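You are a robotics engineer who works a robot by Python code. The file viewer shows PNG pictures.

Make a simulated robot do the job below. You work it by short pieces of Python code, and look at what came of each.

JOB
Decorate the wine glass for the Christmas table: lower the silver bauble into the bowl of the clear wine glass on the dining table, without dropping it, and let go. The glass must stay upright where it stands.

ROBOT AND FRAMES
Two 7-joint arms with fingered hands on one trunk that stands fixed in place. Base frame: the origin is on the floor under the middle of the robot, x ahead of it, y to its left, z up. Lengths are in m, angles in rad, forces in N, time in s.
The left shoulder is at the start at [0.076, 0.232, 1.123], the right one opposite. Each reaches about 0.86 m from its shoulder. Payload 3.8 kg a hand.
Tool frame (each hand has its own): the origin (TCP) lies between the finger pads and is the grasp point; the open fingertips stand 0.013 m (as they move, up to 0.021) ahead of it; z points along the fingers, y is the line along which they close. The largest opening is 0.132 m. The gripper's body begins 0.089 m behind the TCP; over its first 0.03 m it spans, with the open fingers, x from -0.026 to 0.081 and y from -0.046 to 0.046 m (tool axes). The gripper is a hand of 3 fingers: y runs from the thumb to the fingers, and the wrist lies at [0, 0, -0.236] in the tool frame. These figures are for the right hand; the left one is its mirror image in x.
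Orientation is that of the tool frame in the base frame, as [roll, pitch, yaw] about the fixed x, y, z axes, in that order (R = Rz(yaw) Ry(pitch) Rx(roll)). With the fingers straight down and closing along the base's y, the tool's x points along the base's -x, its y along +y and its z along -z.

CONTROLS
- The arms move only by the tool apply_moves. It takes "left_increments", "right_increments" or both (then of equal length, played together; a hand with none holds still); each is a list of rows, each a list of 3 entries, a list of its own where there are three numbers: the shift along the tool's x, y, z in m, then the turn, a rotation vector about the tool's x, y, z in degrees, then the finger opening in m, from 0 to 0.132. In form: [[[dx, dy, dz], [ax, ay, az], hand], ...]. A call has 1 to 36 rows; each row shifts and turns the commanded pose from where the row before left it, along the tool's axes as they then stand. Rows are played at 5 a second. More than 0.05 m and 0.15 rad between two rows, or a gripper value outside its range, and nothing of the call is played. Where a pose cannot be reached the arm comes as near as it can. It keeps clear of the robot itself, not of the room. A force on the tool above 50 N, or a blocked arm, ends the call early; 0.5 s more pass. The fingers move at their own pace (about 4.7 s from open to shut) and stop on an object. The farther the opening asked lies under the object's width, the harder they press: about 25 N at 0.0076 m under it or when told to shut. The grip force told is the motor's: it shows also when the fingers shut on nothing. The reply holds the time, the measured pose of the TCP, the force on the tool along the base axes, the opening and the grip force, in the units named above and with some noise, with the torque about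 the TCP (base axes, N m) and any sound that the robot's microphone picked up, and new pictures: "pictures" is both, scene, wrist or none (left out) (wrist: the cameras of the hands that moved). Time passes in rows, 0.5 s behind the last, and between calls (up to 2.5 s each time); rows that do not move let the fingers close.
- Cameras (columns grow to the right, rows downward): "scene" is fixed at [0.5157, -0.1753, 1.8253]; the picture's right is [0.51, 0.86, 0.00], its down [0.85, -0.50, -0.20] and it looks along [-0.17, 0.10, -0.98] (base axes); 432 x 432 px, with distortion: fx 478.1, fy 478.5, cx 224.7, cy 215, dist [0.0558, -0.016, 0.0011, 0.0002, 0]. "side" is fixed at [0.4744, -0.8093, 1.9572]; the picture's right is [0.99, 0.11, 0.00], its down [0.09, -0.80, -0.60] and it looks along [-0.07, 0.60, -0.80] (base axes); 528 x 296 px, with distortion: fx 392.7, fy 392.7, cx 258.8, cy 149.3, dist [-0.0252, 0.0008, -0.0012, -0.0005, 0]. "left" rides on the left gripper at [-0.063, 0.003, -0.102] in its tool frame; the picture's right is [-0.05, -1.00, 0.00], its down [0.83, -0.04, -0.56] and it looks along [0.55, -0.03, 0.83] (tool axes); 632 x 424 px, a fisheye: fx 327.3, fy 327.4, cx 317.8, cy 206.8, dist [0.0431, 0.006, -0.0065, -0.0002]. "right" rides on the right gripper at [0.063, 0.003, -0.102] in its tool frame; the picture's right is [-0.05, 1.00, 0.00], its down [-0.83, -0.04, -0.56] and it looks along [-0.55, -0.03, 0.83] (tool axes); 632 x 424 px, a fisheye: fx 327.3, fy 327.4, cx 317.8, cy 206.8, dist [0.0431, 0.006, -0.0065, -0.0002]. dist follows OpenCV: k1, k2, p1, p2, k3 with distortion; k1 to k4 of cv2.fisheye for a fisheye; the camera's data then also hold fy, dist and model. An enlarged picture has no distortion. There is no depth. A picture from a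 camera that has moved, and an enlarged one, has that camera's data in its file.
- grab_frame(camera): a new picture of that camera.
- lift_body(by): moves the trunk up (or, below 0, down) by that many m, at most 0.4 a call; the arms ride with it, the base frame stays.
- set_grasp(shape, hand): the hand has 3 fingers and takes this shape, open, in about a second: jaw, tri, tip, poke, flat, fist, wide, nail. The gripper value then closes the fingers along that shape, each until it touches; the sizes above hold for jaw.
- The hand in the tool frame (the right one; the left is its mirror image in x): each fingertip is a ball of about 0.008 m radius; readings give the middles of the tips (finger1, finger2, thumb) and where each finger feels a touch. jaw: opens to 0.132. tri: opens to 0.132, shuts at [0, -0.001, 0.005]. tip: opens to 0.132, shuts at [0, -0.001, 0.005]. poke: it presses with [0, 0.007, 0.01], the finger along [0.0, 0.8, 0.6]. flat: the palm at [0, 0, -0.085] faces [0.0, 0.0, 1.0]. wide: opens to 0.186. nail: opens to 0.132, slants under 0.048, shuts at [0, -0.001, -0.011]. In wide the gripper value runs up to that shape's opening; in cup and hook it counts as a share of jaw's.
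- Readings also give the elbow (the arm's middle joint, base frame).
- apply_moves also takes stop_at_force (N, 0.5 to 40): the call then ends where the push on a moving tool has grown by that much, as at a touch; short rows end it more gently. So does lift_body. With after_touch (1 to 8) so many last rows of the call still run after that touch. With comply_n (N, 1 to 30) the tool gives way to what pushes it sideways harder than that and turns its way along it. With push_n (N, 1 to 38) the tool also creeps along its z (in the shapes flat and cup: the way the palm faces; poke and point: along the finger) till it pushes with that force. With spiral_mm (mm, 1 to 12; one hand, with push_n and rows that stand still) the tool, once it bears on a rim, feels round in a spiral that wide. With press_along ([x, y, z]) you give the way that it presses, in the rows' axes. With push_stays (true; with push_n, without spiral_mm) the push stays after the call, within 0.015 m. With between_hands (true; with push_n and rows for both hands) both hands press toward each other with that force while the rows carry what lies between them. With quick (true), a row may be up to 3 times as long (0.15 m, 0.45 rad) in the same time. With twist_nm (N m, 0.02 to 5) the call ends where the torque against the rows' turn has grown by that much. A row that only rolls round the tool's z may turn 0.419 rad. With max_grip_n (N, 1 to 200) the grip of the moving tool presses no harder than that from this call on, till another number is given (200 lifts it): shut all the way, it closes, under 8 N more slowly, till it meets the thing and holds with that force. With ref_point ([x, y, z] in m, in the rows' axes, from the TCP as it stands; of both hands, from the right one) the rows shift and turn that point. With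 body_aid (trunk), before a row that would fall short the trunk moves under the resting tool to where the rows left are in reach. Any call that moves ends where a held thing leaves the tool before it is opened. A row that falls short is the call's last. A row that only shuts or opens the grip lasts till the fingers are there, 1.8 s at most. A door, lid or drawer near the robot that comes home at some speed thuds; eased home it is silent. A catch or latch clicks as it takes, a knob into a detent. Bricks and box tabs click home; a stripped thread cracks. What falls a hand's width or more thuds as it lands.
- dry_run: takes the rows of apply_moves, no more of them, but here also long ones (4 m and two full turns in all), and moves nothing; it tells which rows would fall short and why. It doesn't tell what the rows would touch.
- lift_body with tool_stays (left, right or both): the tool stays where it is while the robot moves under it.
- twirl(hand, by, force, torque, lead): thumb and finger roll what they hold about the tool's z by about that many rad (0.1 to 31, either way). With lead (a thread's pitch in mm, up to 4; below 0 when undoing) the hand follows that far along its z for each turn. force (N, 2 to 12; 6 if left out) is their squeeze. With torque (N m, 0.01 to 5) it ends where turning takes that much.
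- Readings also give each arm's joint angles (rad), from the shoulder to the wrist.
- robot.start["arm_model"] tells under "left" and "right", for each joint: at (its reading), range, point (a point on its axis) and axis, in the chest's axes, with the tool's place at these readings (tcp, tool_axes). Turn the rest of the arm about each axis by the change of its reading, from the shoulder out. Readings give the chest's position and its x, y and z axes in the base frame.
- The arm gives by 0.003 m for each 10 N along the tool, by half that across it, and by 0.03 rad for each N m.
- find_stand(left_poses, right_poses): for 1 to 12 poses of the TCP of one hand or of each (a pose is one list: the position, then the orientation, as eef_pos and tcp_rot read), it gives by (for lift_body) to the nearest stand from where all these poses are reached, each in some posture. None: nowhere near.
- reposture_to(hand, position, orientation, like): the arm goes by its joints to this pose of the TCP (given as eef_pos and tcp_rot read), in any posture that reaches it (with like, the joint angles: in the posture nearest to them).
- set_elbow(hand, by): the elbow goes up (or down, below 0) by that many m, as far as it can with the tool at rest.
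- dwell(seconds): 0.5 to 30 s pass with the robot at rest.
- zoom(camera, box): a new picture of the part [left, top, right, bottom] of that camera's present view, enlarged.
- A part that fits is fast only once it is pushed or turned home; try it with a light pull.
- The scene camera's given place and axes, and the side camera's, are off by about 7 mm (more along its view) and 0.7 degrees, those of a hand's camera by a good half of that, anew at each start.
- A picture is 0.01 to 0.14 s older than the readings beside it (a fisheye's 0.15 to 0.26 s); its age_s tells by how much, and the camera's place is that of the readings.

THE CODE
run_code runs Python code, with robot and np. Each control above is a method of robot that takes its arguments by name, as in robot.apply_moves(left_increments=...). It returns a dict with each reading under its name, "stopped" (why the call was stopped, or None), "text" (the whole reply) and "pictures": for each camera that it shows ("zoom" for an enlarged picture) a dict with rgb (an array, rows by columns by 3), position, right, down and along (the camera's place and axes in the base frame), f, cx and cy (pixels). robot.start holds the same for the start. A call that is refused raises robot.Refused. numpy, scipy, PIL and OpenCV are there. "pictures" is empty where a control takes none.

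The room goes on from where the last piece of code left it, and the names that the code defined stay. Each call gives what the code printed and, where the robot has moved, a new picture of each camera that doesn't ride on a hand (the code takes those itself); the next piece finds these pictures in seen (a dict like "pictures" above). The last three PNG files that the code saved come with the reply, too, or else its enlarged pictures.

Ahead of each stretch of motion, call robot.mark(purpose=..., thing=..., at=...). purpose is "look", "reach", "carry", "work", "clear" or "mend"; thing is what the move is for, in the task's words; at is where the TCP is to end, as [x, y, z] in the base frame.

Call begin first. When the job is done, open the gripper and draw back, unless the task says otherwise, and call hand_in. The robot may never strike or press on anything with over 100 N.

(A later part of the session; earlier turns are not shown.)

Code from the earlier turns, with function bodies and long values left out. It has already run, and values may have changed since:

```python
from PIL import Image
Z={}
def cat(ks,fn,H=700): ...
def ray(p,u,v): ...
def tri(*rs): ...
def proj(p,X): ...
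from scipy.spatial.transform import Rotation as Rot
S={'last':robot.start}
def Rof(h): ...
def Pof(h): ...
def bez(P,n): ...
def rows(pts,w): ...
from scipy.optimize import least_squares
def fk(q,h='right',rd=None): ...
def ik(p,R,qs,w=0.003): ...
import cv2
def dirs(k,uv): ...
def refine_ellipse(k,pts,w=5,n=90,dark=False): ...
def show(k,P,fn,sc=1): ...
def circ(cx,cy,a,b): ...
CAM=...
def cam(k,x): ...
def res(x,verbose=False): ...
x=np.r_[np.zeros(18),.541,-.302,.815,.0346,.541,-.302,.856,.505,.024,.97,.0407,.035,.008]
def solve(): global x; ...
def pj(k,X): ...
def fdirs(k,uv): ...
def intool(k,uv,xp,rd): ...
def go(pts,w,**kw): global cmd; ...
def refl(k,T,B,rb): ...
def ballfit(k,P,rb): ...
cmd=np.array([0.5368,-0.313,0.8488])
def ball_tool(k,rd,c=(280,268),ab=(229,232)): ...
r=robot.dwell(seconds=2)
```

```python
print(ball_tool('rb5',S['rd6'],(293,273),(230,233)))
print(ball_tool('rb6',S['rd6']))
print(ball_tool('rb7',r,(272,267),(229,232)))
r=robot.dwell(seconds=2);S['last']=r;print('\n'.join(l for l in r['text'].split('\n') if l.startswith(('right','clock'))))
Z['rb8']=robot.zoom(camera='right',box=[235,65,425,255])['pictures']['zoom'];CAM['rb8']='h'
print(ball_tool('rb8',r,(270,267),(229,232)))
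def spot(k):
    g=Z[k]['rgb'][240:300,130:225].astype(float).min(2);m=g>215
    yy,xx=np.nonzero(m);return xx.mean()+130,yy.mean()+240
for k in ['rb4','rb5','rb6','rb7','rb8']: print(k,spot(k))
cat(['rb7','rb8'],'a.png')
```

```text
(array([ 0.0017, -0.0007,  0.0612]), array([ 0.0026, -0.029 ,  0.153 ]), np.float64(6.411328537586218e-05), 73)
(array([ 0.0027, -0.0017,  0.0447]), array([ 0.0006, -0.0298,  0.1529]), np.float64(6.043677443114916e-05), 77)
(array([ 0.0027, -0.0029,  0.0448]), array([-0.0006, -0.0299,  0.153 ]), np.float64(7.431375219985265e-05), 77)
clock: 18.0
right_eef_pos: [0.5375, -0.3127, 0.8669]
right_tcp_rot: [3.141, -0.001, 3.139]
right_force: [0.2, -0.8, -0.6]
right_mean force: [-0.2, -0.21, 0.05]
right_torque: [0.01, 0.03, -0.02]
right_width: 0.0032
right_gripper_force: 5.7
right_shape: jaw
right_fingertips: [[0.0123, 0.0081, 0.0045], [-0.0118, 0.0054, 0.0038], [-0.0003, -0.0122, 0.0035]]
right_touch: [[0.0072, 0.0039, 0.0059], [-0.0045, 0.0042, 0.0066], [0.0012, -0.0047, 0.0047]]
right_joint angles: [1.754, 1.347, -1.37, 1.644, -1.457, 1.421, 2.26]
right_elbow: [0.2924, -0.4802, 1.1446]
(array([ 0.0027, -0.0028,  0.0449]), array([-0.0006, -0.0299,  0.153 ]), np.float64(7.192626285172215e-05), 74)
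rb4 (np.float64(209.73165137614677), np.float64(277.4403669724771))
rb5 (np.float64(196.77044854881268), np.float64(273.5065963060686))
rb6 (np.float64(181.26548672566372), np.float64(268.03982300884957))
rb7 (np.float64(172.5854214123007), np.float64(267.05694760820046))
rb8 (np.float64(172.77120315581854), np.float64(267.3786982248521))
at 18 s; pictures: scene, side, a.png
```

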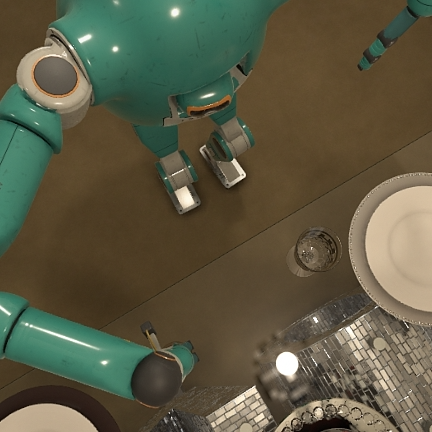

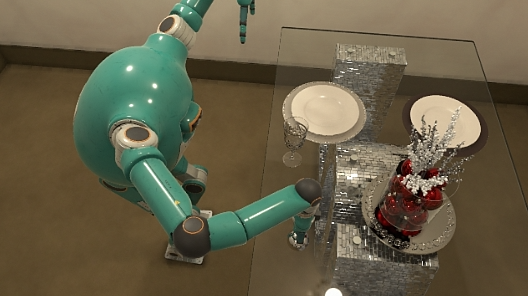

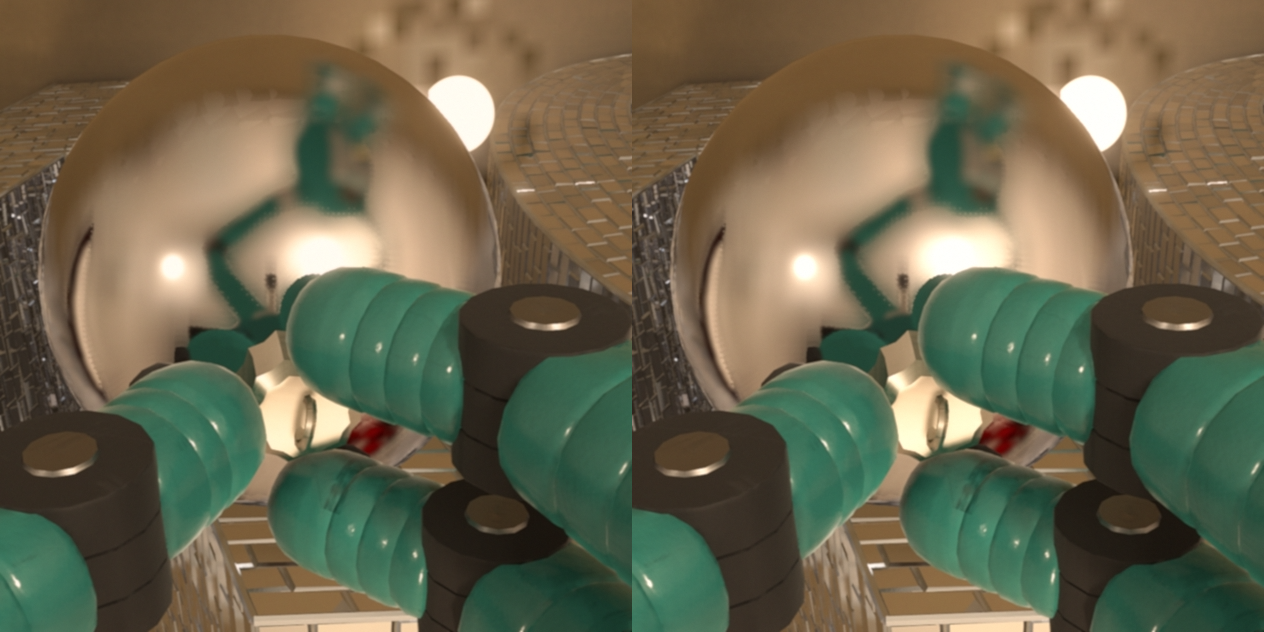

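```python
G=x[25:28].copy();off=np.array([-0.0027,-0.0028,-0.0449])
tgt=np.array([G[0]-off[0],G[1]-off[1],1.058])
pts=bez([cmd,[0.534,-0.30,1.04],[0.503,-0.06,1.11],tgt],26)
Bc=pts+off;rho=np.linalg.norm(Bc[:,:2]-G[:2],axis=1)
clr=np.hypot(rho-0.041,np.maximum(Bc[:,2]-G[2],0))-0.0345;print(clr.min())
d=robot.dry_run(right_increments=rows(np.vstack([pts,tgt-[0,0,0.04],tgt-[0,0,0.08],tgt-[0,0,0.12]]),0.0))['text'];print(d)
if d.startswith('every row') and clr.min()>0.015:
    r=go(pts,0.0);S['rd9']=r
    Z['rb9']=robot.zoom(camera='right',box=[235,65,425,255])['pictures']['zoom'];CAM['rb9']='h'
    Z['g9']=robot.zoom(camera='right',box=[215,10,435,230])['pictures']['zoom'];CAM['g9']='h'
    cat(['rb9','g9'],'a.png');print(spot('rb9'))
```

```text
0.02722341017895795
every row is in reach
right fingertips at the last pose, as now bent (base frame): [[0.489, 0.027, 0.934], [0.513, 0.024, 0.935], [0.501, 0.007, 0.935]]
stopped: None
clock: 23.5
right_eef_pos: [0.5027, 0.0197, 1.0592]
right_tcp_rot: [3.141, -0.001, 3.139]
right_force: [0.1, 0.7, 0.1]
right_torque: [0.01, -0.02, -0.01]
right_width: 0.0032
right_gripper_force: 5.7
right_shape: jaw
right_fingertips: [[0.0123, 0.0081, 0.0045], [-0.0118, 0.0054, 0.0038], [-0.0003, -0.0122, 0.0035]]
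right_touch: [[0.0066, 0.0046, 0.0067], [-0.0051, 0.0045, 0.0054], [0.0002, -0.0047, 0.0047]]
right_joint angles: [2.342, 0.649, -1.408, 1.333, -1.164, 1.672, 2.782]
right_elbow: [0.374, -0.2458, 1.251]
right joints allow a turn about the tool's z of: [0.175, -5.76]
(np.float64(151.09230769230768), np.float64(267.5153846153846))
at 24 s; pictures: scene, side, a.png
```

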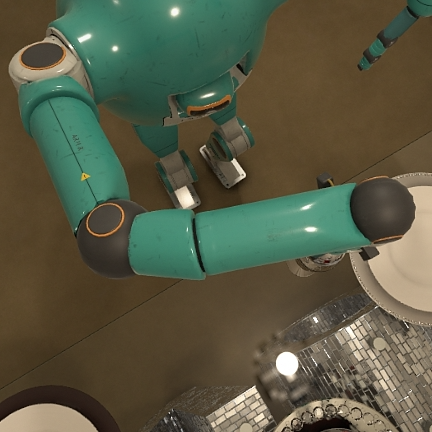

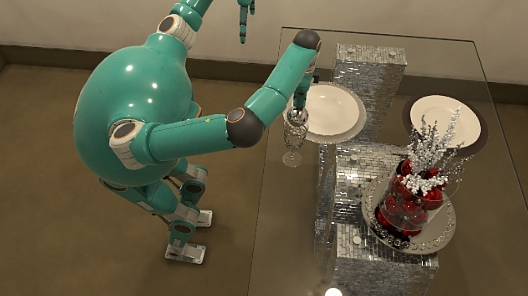

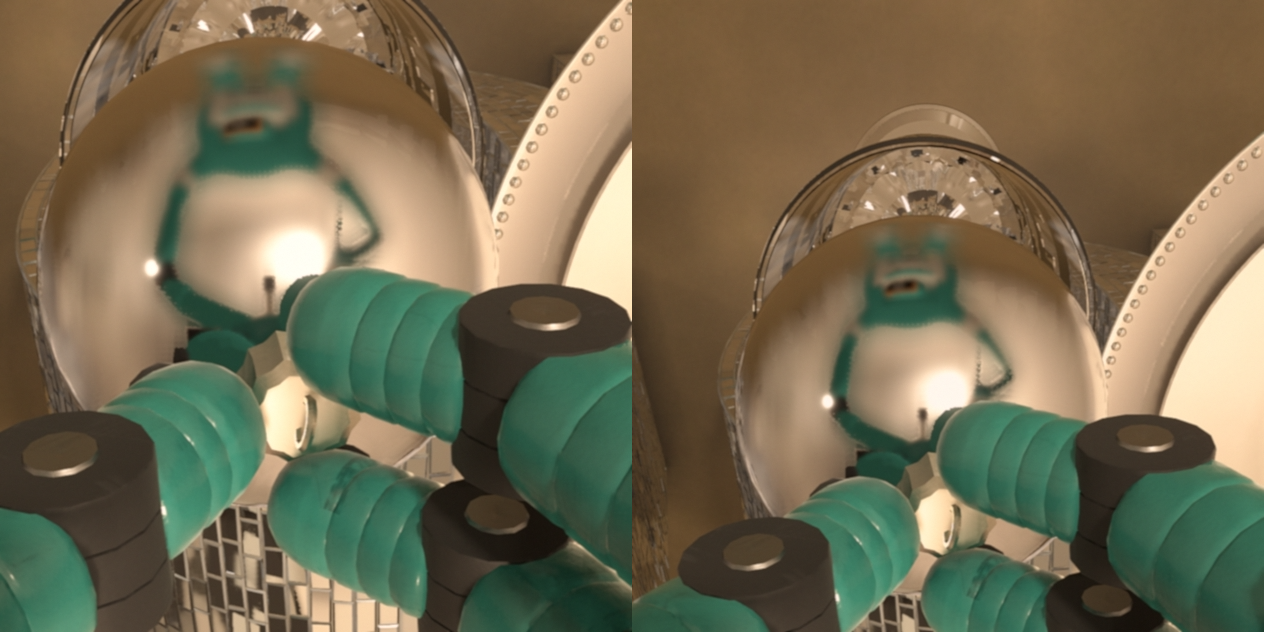

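```python
bt=ball_tool('rb9',S['rd9'],(270,270),(229,232));print(bt)
Z['g9b']=robot.zoom(camera='right',box=[245,20,385,160])['pictures']['zoom'];CAM['g9b']='h'
Z['d9']=robot.zoom(camera='side',box=[270,95,320,145])['pictures']['zoom'];CAM['d9']='d'
Z['s9']=robot.zoom(camera='scene',box=[275,212,355,292])['pictures']['zoom'];CAM['s9']='s'
t=np.linspace(0,2*np.pi,72,endpoint=False)
def ring(c,r_): return np.c_[c[0]+r_*np.cos(t),c[1]+r_*np.sin(t),np.full(len(t),c[2])]
a=show('g9b',np.r_[pj('g9b',ring(x[25:28],x[28])),pj('g9b',ring([x[25],x[26],x[20]-x[21]+.0015],x[29]))],'a.png',2)
B9=Pof('right')+Rof('right')@bt[0];print(B9,x[25:28])
a=show('d9',np.r_[pj('d9',ring(x[25:28],x[28])),[pj('d9',B9)]],None,3)
Image.fromarray(a[:,400:1200]).save('b.png')
```

```text
(array([ 0.0031, -0.0032,  0.0482]), array([-0.0008, -0.03  ,  0.1538]), np.float64(0.0001910599979442063), 79)
[0.4995 0.0165 1.011 ] [0.4986 0.0169 0.9645]
at 24 s; pictures: a.png, b.png
```

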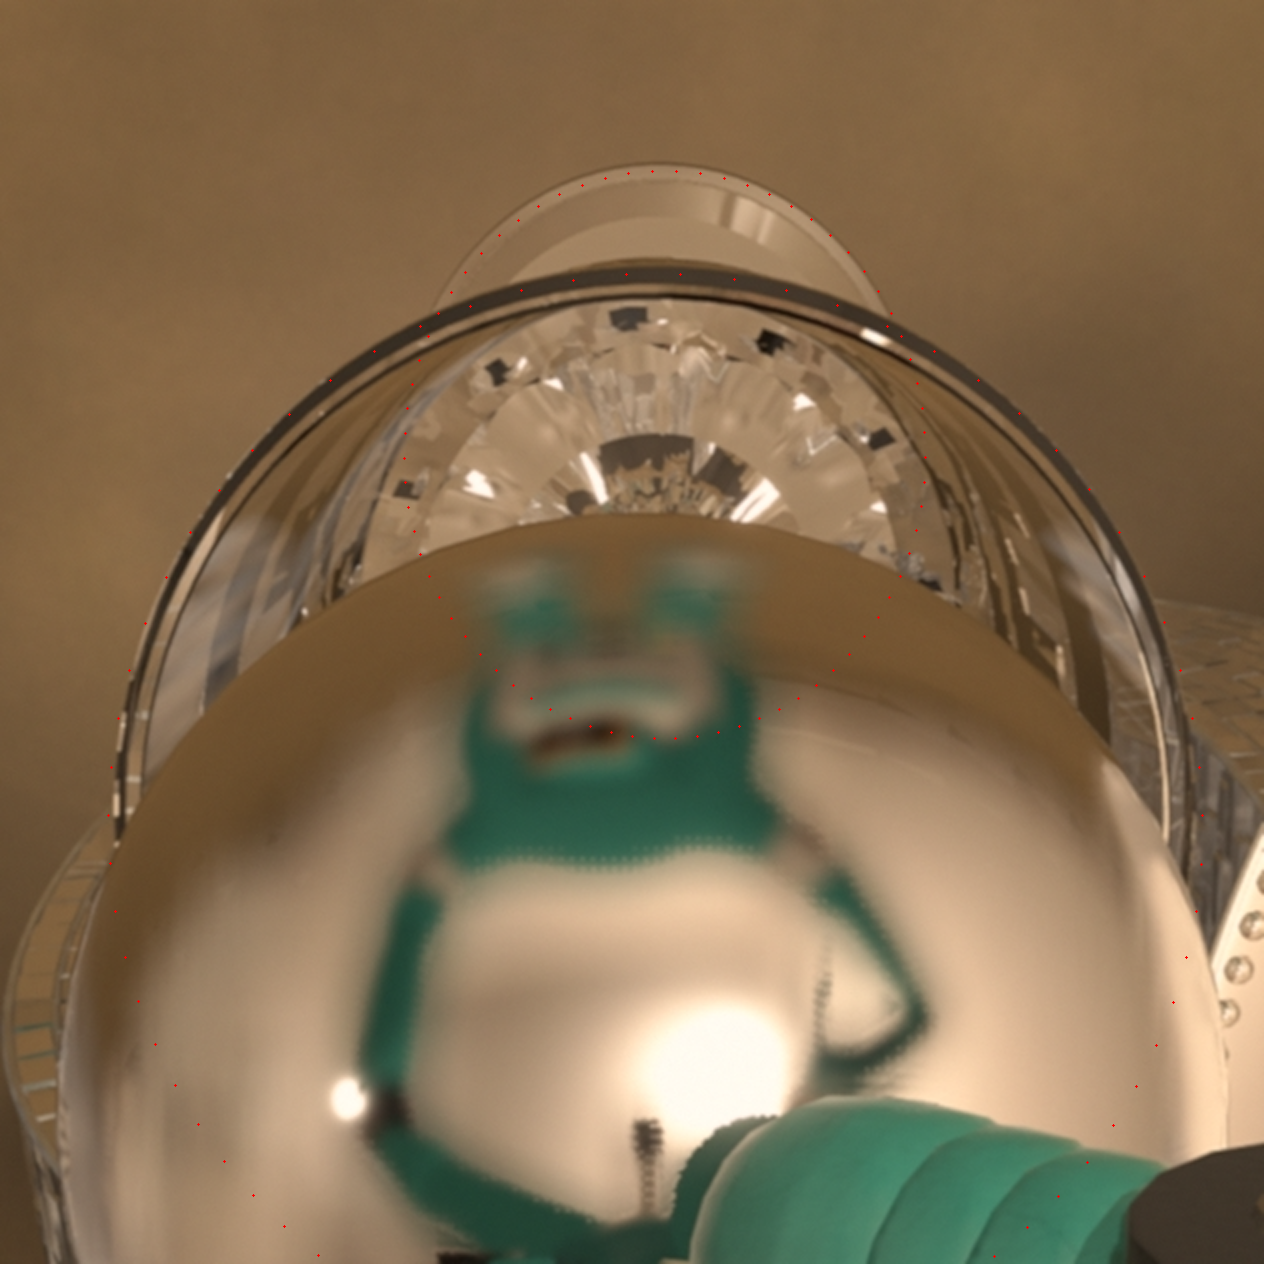

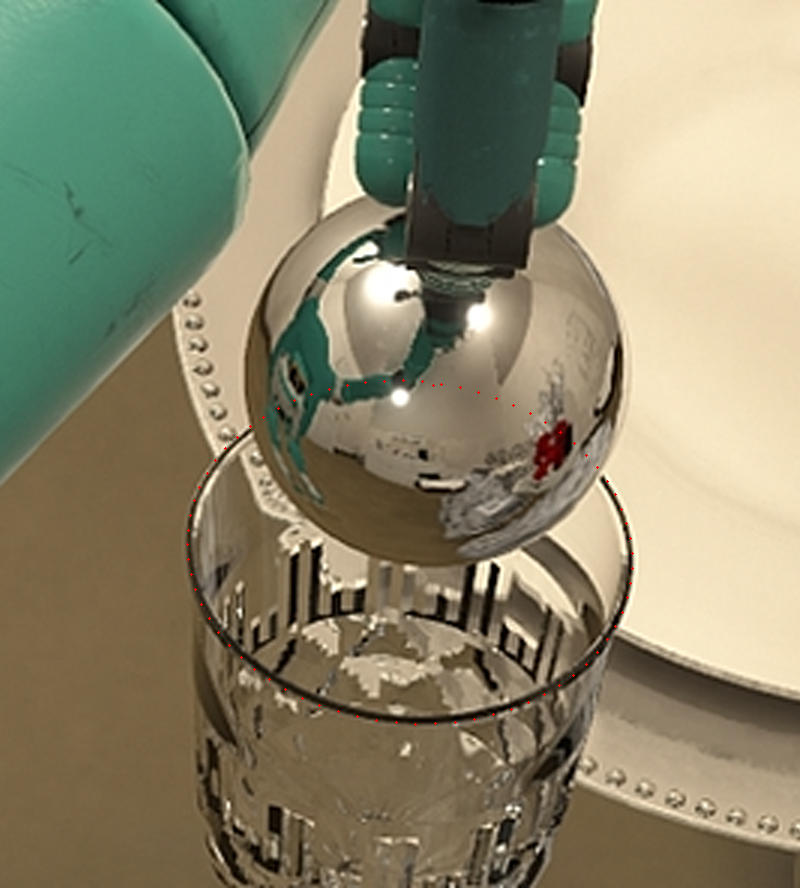

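```python
tgt=np.array([cmd[0]-0.0012,cmd[1]+0.0002,0.987])
robot.mark(purpose='carry',thing='silver bauble',at=[float(tgt[0]),float(tgt[1]),0.952])
r=go(bez([cmd,[tgt[0],tgt[1],1.05],tgt],12),0.0,stop_at_force=2.5);S['rd10']=r
def look(k):
    Z[k]=robot.zoom(camera='right',box=[195,30,435,270])['pictures']['zoom'];CAM[k]='h'
    Z[k+'d']=robot.zoom(camera='side',box=[268,108,322,170])['pictures']['zoom'];CAM[k+'d']='d'
    show(k,np.r_[pj(k,ring(x[25:28],x[28])),pj(k,ring([x[25],x[26],x[20]-x[21]+.0015],x[29]))],'a.png',2)
    a=show(k+'d',np.r_[pj(k+'d',ring(x[25:28],x[28])),pj(k+'d',ring([x[25],x[26],x[20]-x[21]+.0015],x[29]))],None,3)
    Image.fromarray(a[:,400:1200]).save('b.png')
    print('cam',Z[k]['position'])
look('g10')
```

```text
stopped: None
clock: 27.0
right_eef_pos: [0.5, 0.0194, 0.9888]
right_tcp_rot: [3.141, -0.001, 3.139]
right_force: [0.0, -0.4, 0.3]
right_torque: [0.01, -0.03, -0.01]
right_width: 0.0029
right_gripper_force: 6.3
right_shape: jaw
right_fingertips: [[0.0123, 0.0081, 0.0045], [-0.0118, 0.0054, 0.0038], [-0.0003, -0.0122, 0.0035]]
right_touch: [[0.0074, 0.0042, 0.0058], [-0.0061, 0.0038, 0.0064], [0.001, -0.0053, 0.0054]]
right_joint angles: [2.241, 0.656, -1.454, 1.45, -1.239, 1.548, 2.838]
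right_elbow: [0.3835, -0.2558, 1.2228]
right joints allow a turn about the tool's z of: [0.175, -5.76]
cam [0.4361 0.0224 1.0907]
at 27 s; pictures: scene, side, a.png, b.png
```

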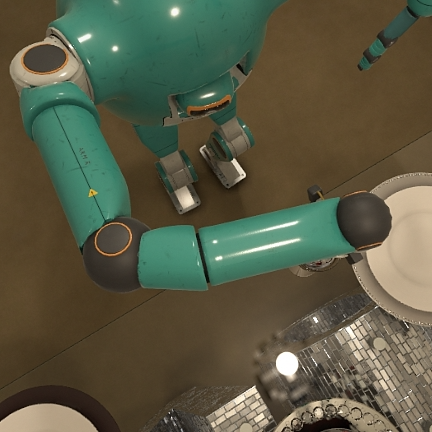

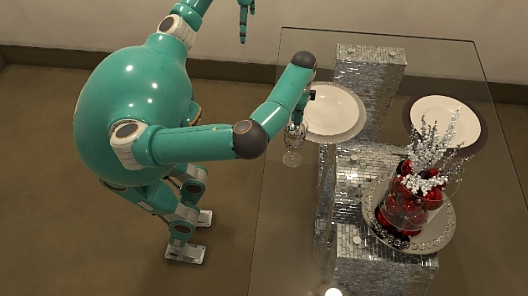

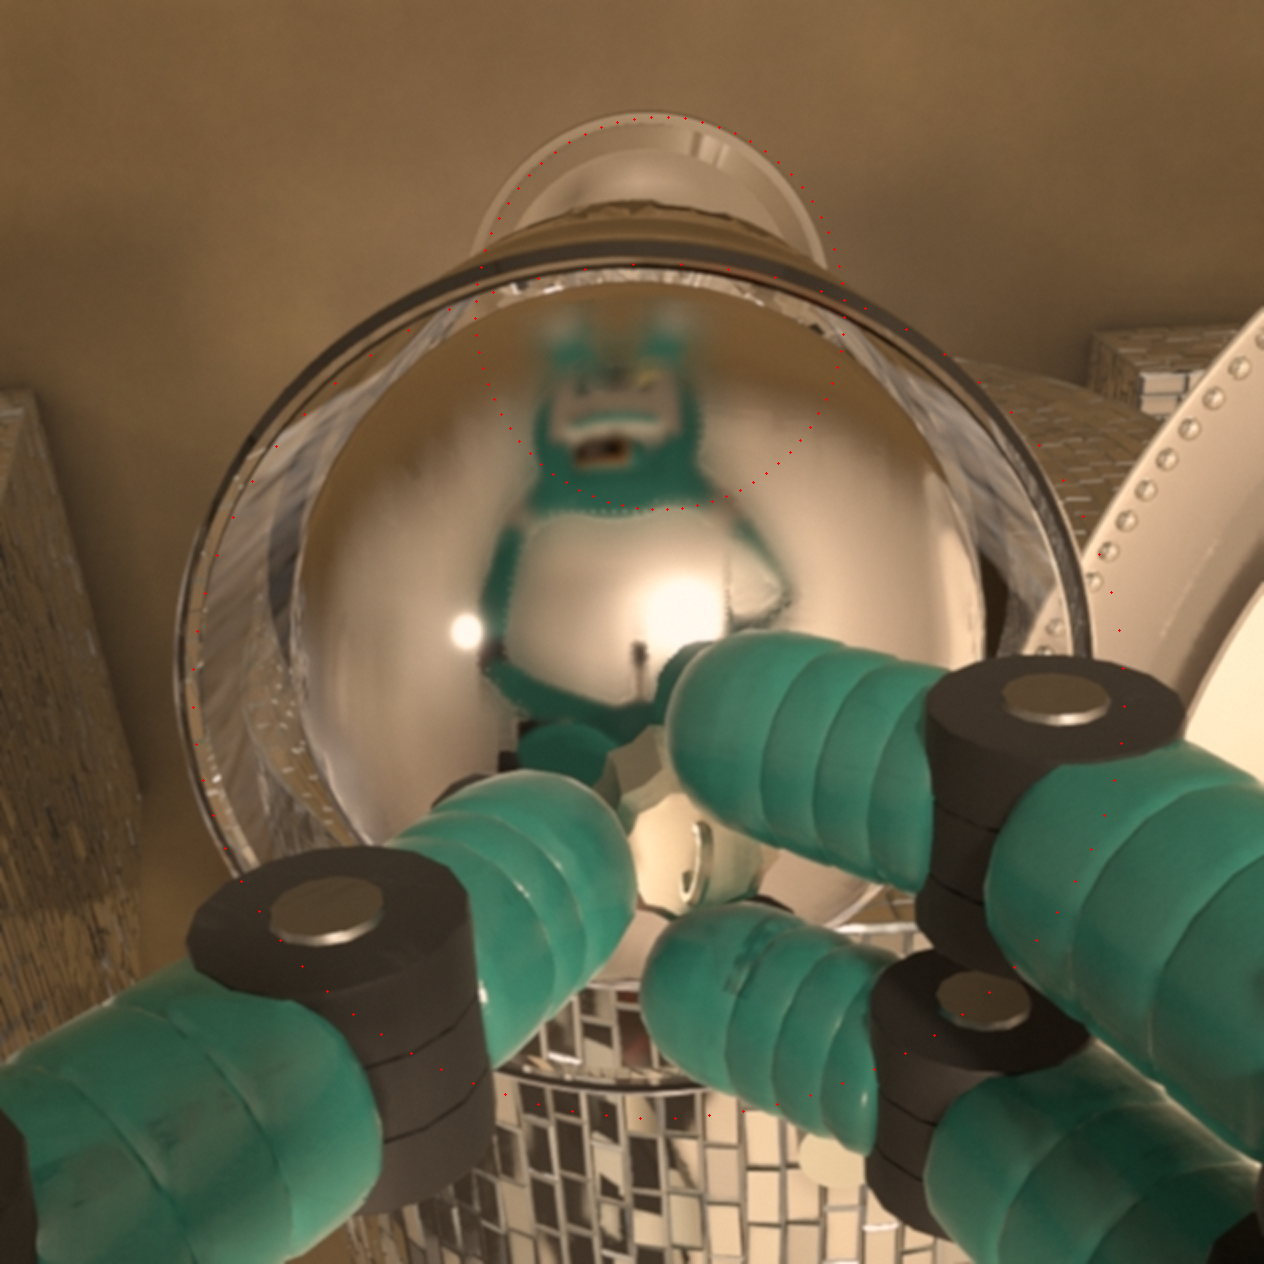

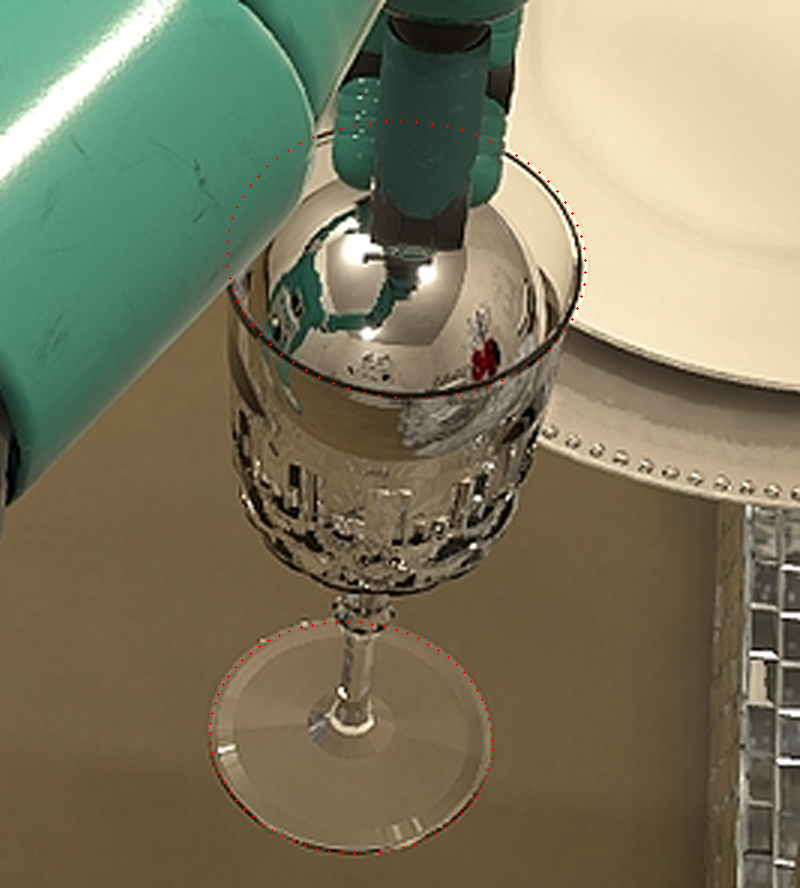

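```python
def cmpglass(k):
    Z[k]=robot.zoom(camera='side',box=[270,113,320,170])['pictures']['zoom'];CAM[k]='d'
    Z[k+'s']=robot.zoom(camera='scene',box=[275,212,355,292])['pictures']['zoom'];CAM[k+'s']='s'
    def ov(a,b): 
        a=cv2.cvtColor(Z[a]['rgb'],cv2.COLOR_RGB2GRAY);b=cv2.cvtColor(Z[b]['rgb'],cv2.COLOR_RGB2GRAY);return np.dstack([a,b,b])
    a=cv2.resize(ov('dg2',k)[:,170:370],None,fx=3,fy=3,interpolation=cv2.INTER_CUBIC)
    b=cv2.resize(ov('sg',k+'s'),(888,888),interpolation=cv2.INTER_CUBIC)
    Image.fromarray(np.hstack([a,b])).save('c.png')
cmpglass('dg10')
def rimfit(k,P,r_=None):
    o,R=cam(k,x);d=dirs(k,np.array(P)/2-.25)@R.T
    def f(c):
        X=o+d*((c[2]-o[2])/d[:,2])[:,None];return np.linalg.norm(X[:,:2]-c[:2],axis=1)-r_
    s=least_squares(f,x[25:28]);return s.x,s.fun.std()
print('rim10',rimfit('g10',[(640,241),(173,680),(1096,640),(630,1095),(225,875),(245,440),(400,297),(880,300),(1030,440),(500,1077)],0.0407))
print('rim9',rimfit('g9b',[(650,265),(113,800),(1197,800),(228,475),(400,328),(900,327),(1080,480),(140,640),(1165,640)],0.0407))
P=np.array([(640,281),(292,640),(986,630),(400,378),(880,380),(320,500),(958,495),(350,820),(850,910),(630,983)])/2-.25
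print('ball',ballfit('g10',P,x[21]))
o,R=cam('g10',x);print((ballfit('g10',P,x[21])-o)@R, o+R@np.array([-0.0006,-0.0299,0.153]))
```

```text
rim10 (array([0.4965, 0.015 , 0.9641]), np.float64(0.000251045073620636))
rim9 (array([0.4979, 0.0168, 0.9637]), np.float64(9.292343243125335e-05))
ball [0.4975 0.0151 0.9403]
[-0.0009 -0.0305  0.1546] [0.4971 0.0154 0.942 ]
at 27 s; pictures: c.png
```

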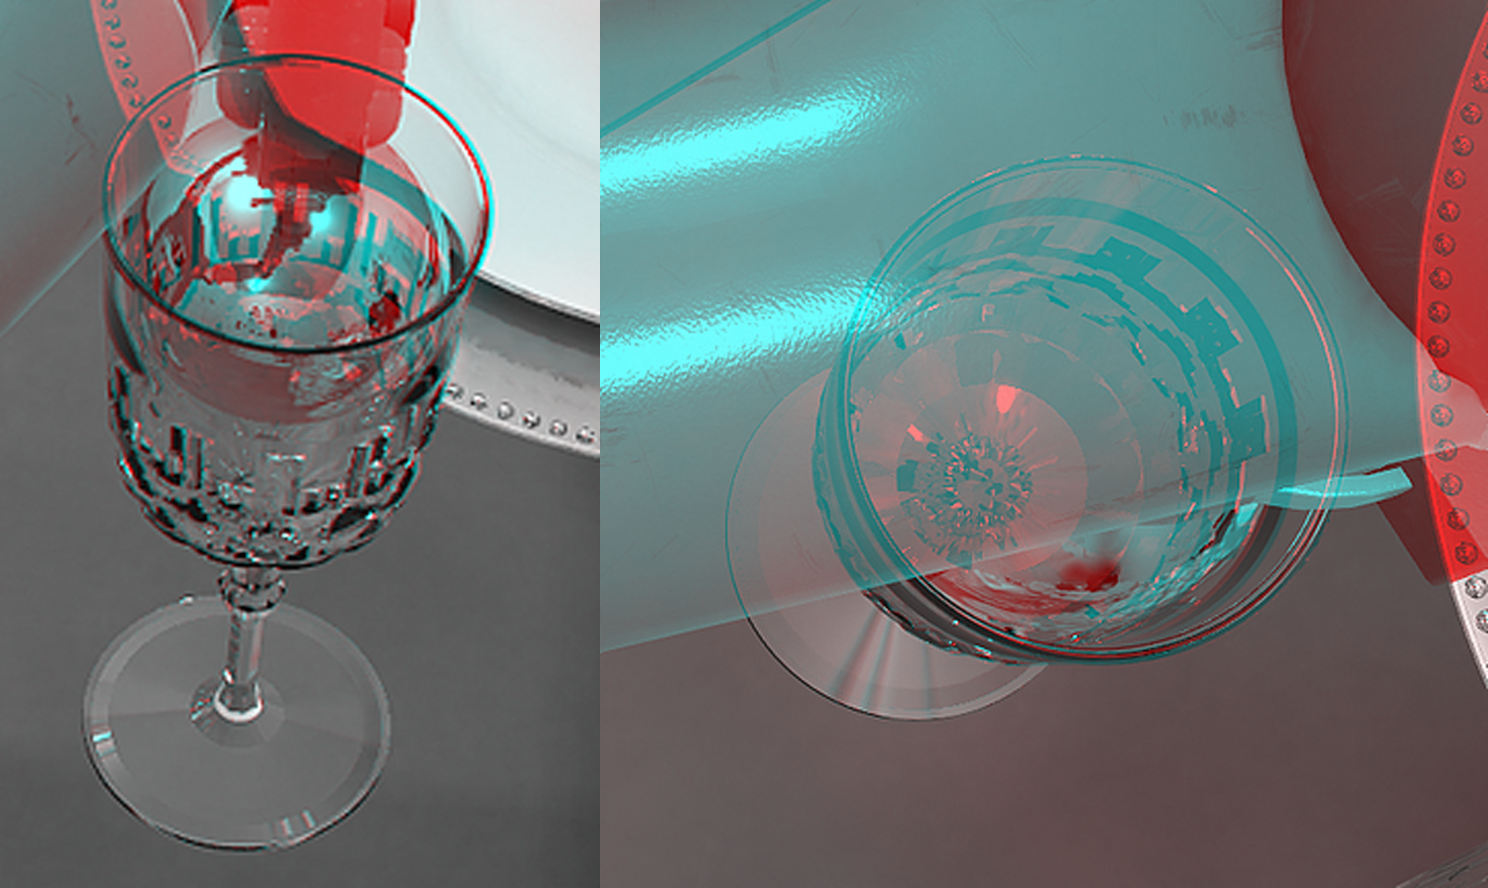

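```python
c0=cmd.copy()
pts=np.array([c0+[0.0008*min(i/2,1),0.0004*min(i/2,1),-0.001*i] for i in range(19)])
r=go(pts,0.0,stop_at_force=1.5);S['rd11']=r
look('g11');cmpglass('dg11')
```

```text
stopped: stopped in row 3 (right hand): the force on the tool changed by as much as was asked; the commanded pose now lies on the row's line, as far along as the tool got
clock: 28.2
right_eef_pos: [0.5013, 0.0202, 0.9883]
right_tcp_rot: [3.141, -0.001, 3.139]
right_force: [0.1, 0.8, -0.3]
right_torque: [0.01, 0.02, 0.01]
right_width: 0.0031
right_gripper_force: 6.0
right_shape: jaw
right_fingertips: [[0.0123, 0.0081, 0.0045], [-0.0118, 0.0054, 0.0038], [-0.0003, -0.0122, 0.0035]]
right_touch: [[0.007, 0.004, 0.0056], [-0.0052, 0.0036, 0.0062], [0.0011, -0.0046, 0.0053]]
right_joint angles: [2.241, 0.654, -1.454, 1.445, -1.241, 1.548, 2.836]
right_elbow: [0.3841, -0.2551, 1.2194]
right joints allow a turn about the tool's z of: [0.175, -5.76]
stopped in row 3 (right hand): the force on the tool changed by as much as was asked; the commanded pose now lies on the row's line, as far along as the tool got
cam [0.4372 0.0228 1.0894]
at 28 s; pictures: scene, side, a.png, b.png, c.png
```

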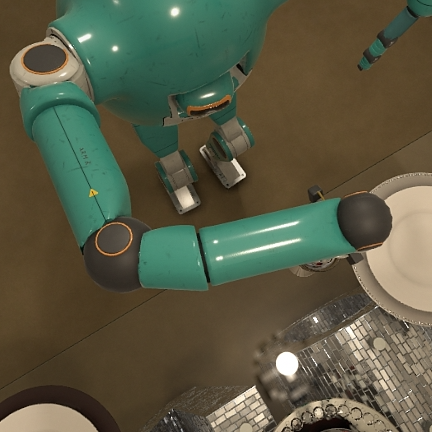

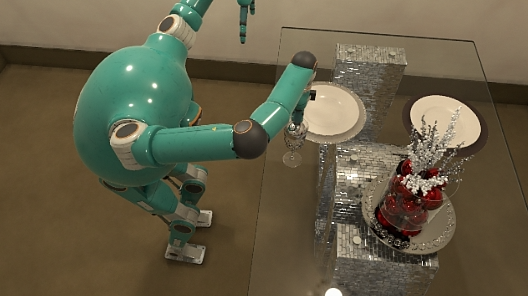

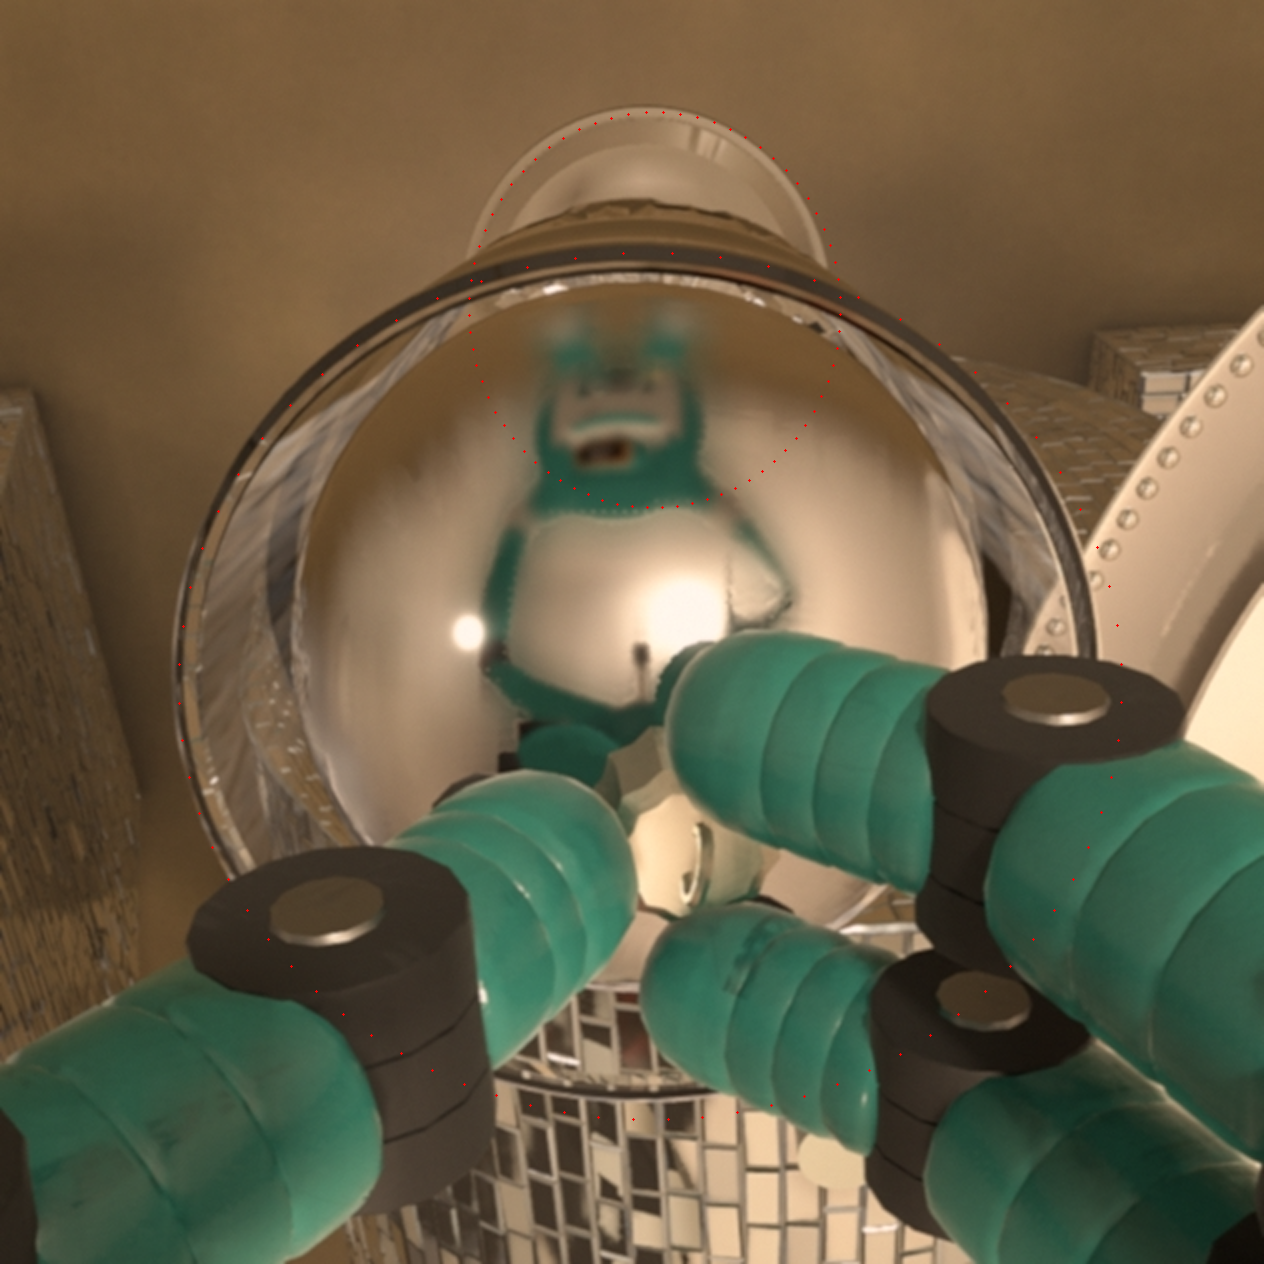

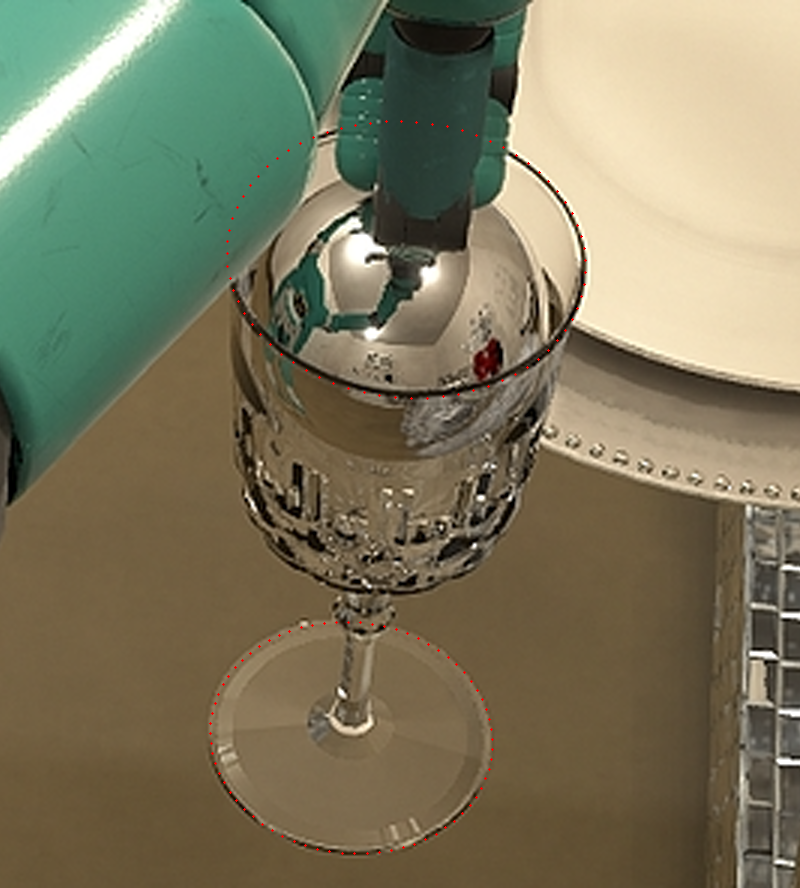

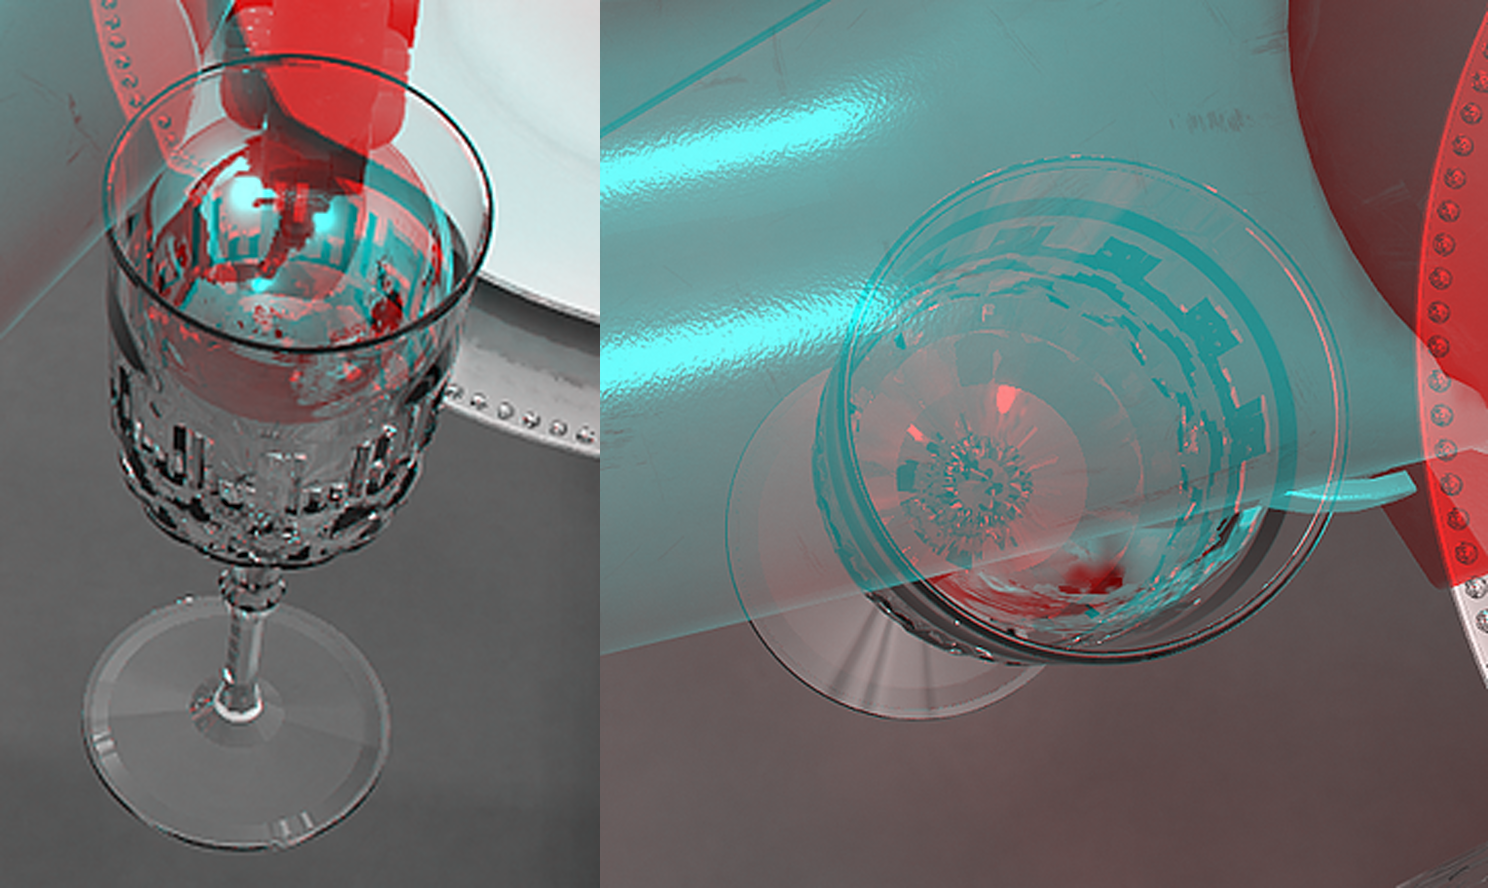

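```python
c0=Pof('right')
pts=np.array([c0+[0,0,-0.001*i] for i in range(19)])
r=go(pts,0.0,stop_at_force=3.0);S['rd12']=r
look('g12');cmpglass('dg12')
```

```text
stopped: stopped in row 4 (right hand): the force on the tool changed by as much as was asked; the commanded pose now lies on the row's line, as far along as the tool got
clock: 29.4
right_eef_pos: [0.5016, 0.0199, 0.9883]
right_tcp_rot: [3.141, -0.001, 3.139]
right_force: [-0.3, 0.1, 1.2]
right_torque: [0.0, 0.02, 0.01]
right_width: 0.0031
right_gripper_force: 6.2
right_shape: jaw
right_fingertips: [[0.0123, 0.0081, 0.0045], [-0.0118, 0.0054, 0.0038], [-0.0003, -0.0122, 0.0035]]
right_touch: [[0.0075, 0.0042, 0.0061], [-0.0047, 0.0034, 0.0069], [0.0014, -0.0043, 0.0062]]
right_joint angles: [2.241, 0.654, -1.454, 1.445, -1.241, 1.548, 2.834]
right_elbow: [0.3833, -0.2561, 1.2192]
right joints allow a turn about the tool's z of: [0.175, -5.76]
stopped in row 4 (right hand): the force on the tool changed by as much as was asked; the commanded pose now lies on the row's line, as far along as the tool got
cam [0.4375 0.0226 1.0894]
at 29 s; pictures: scene, side, a.png, b.png, c.png
```

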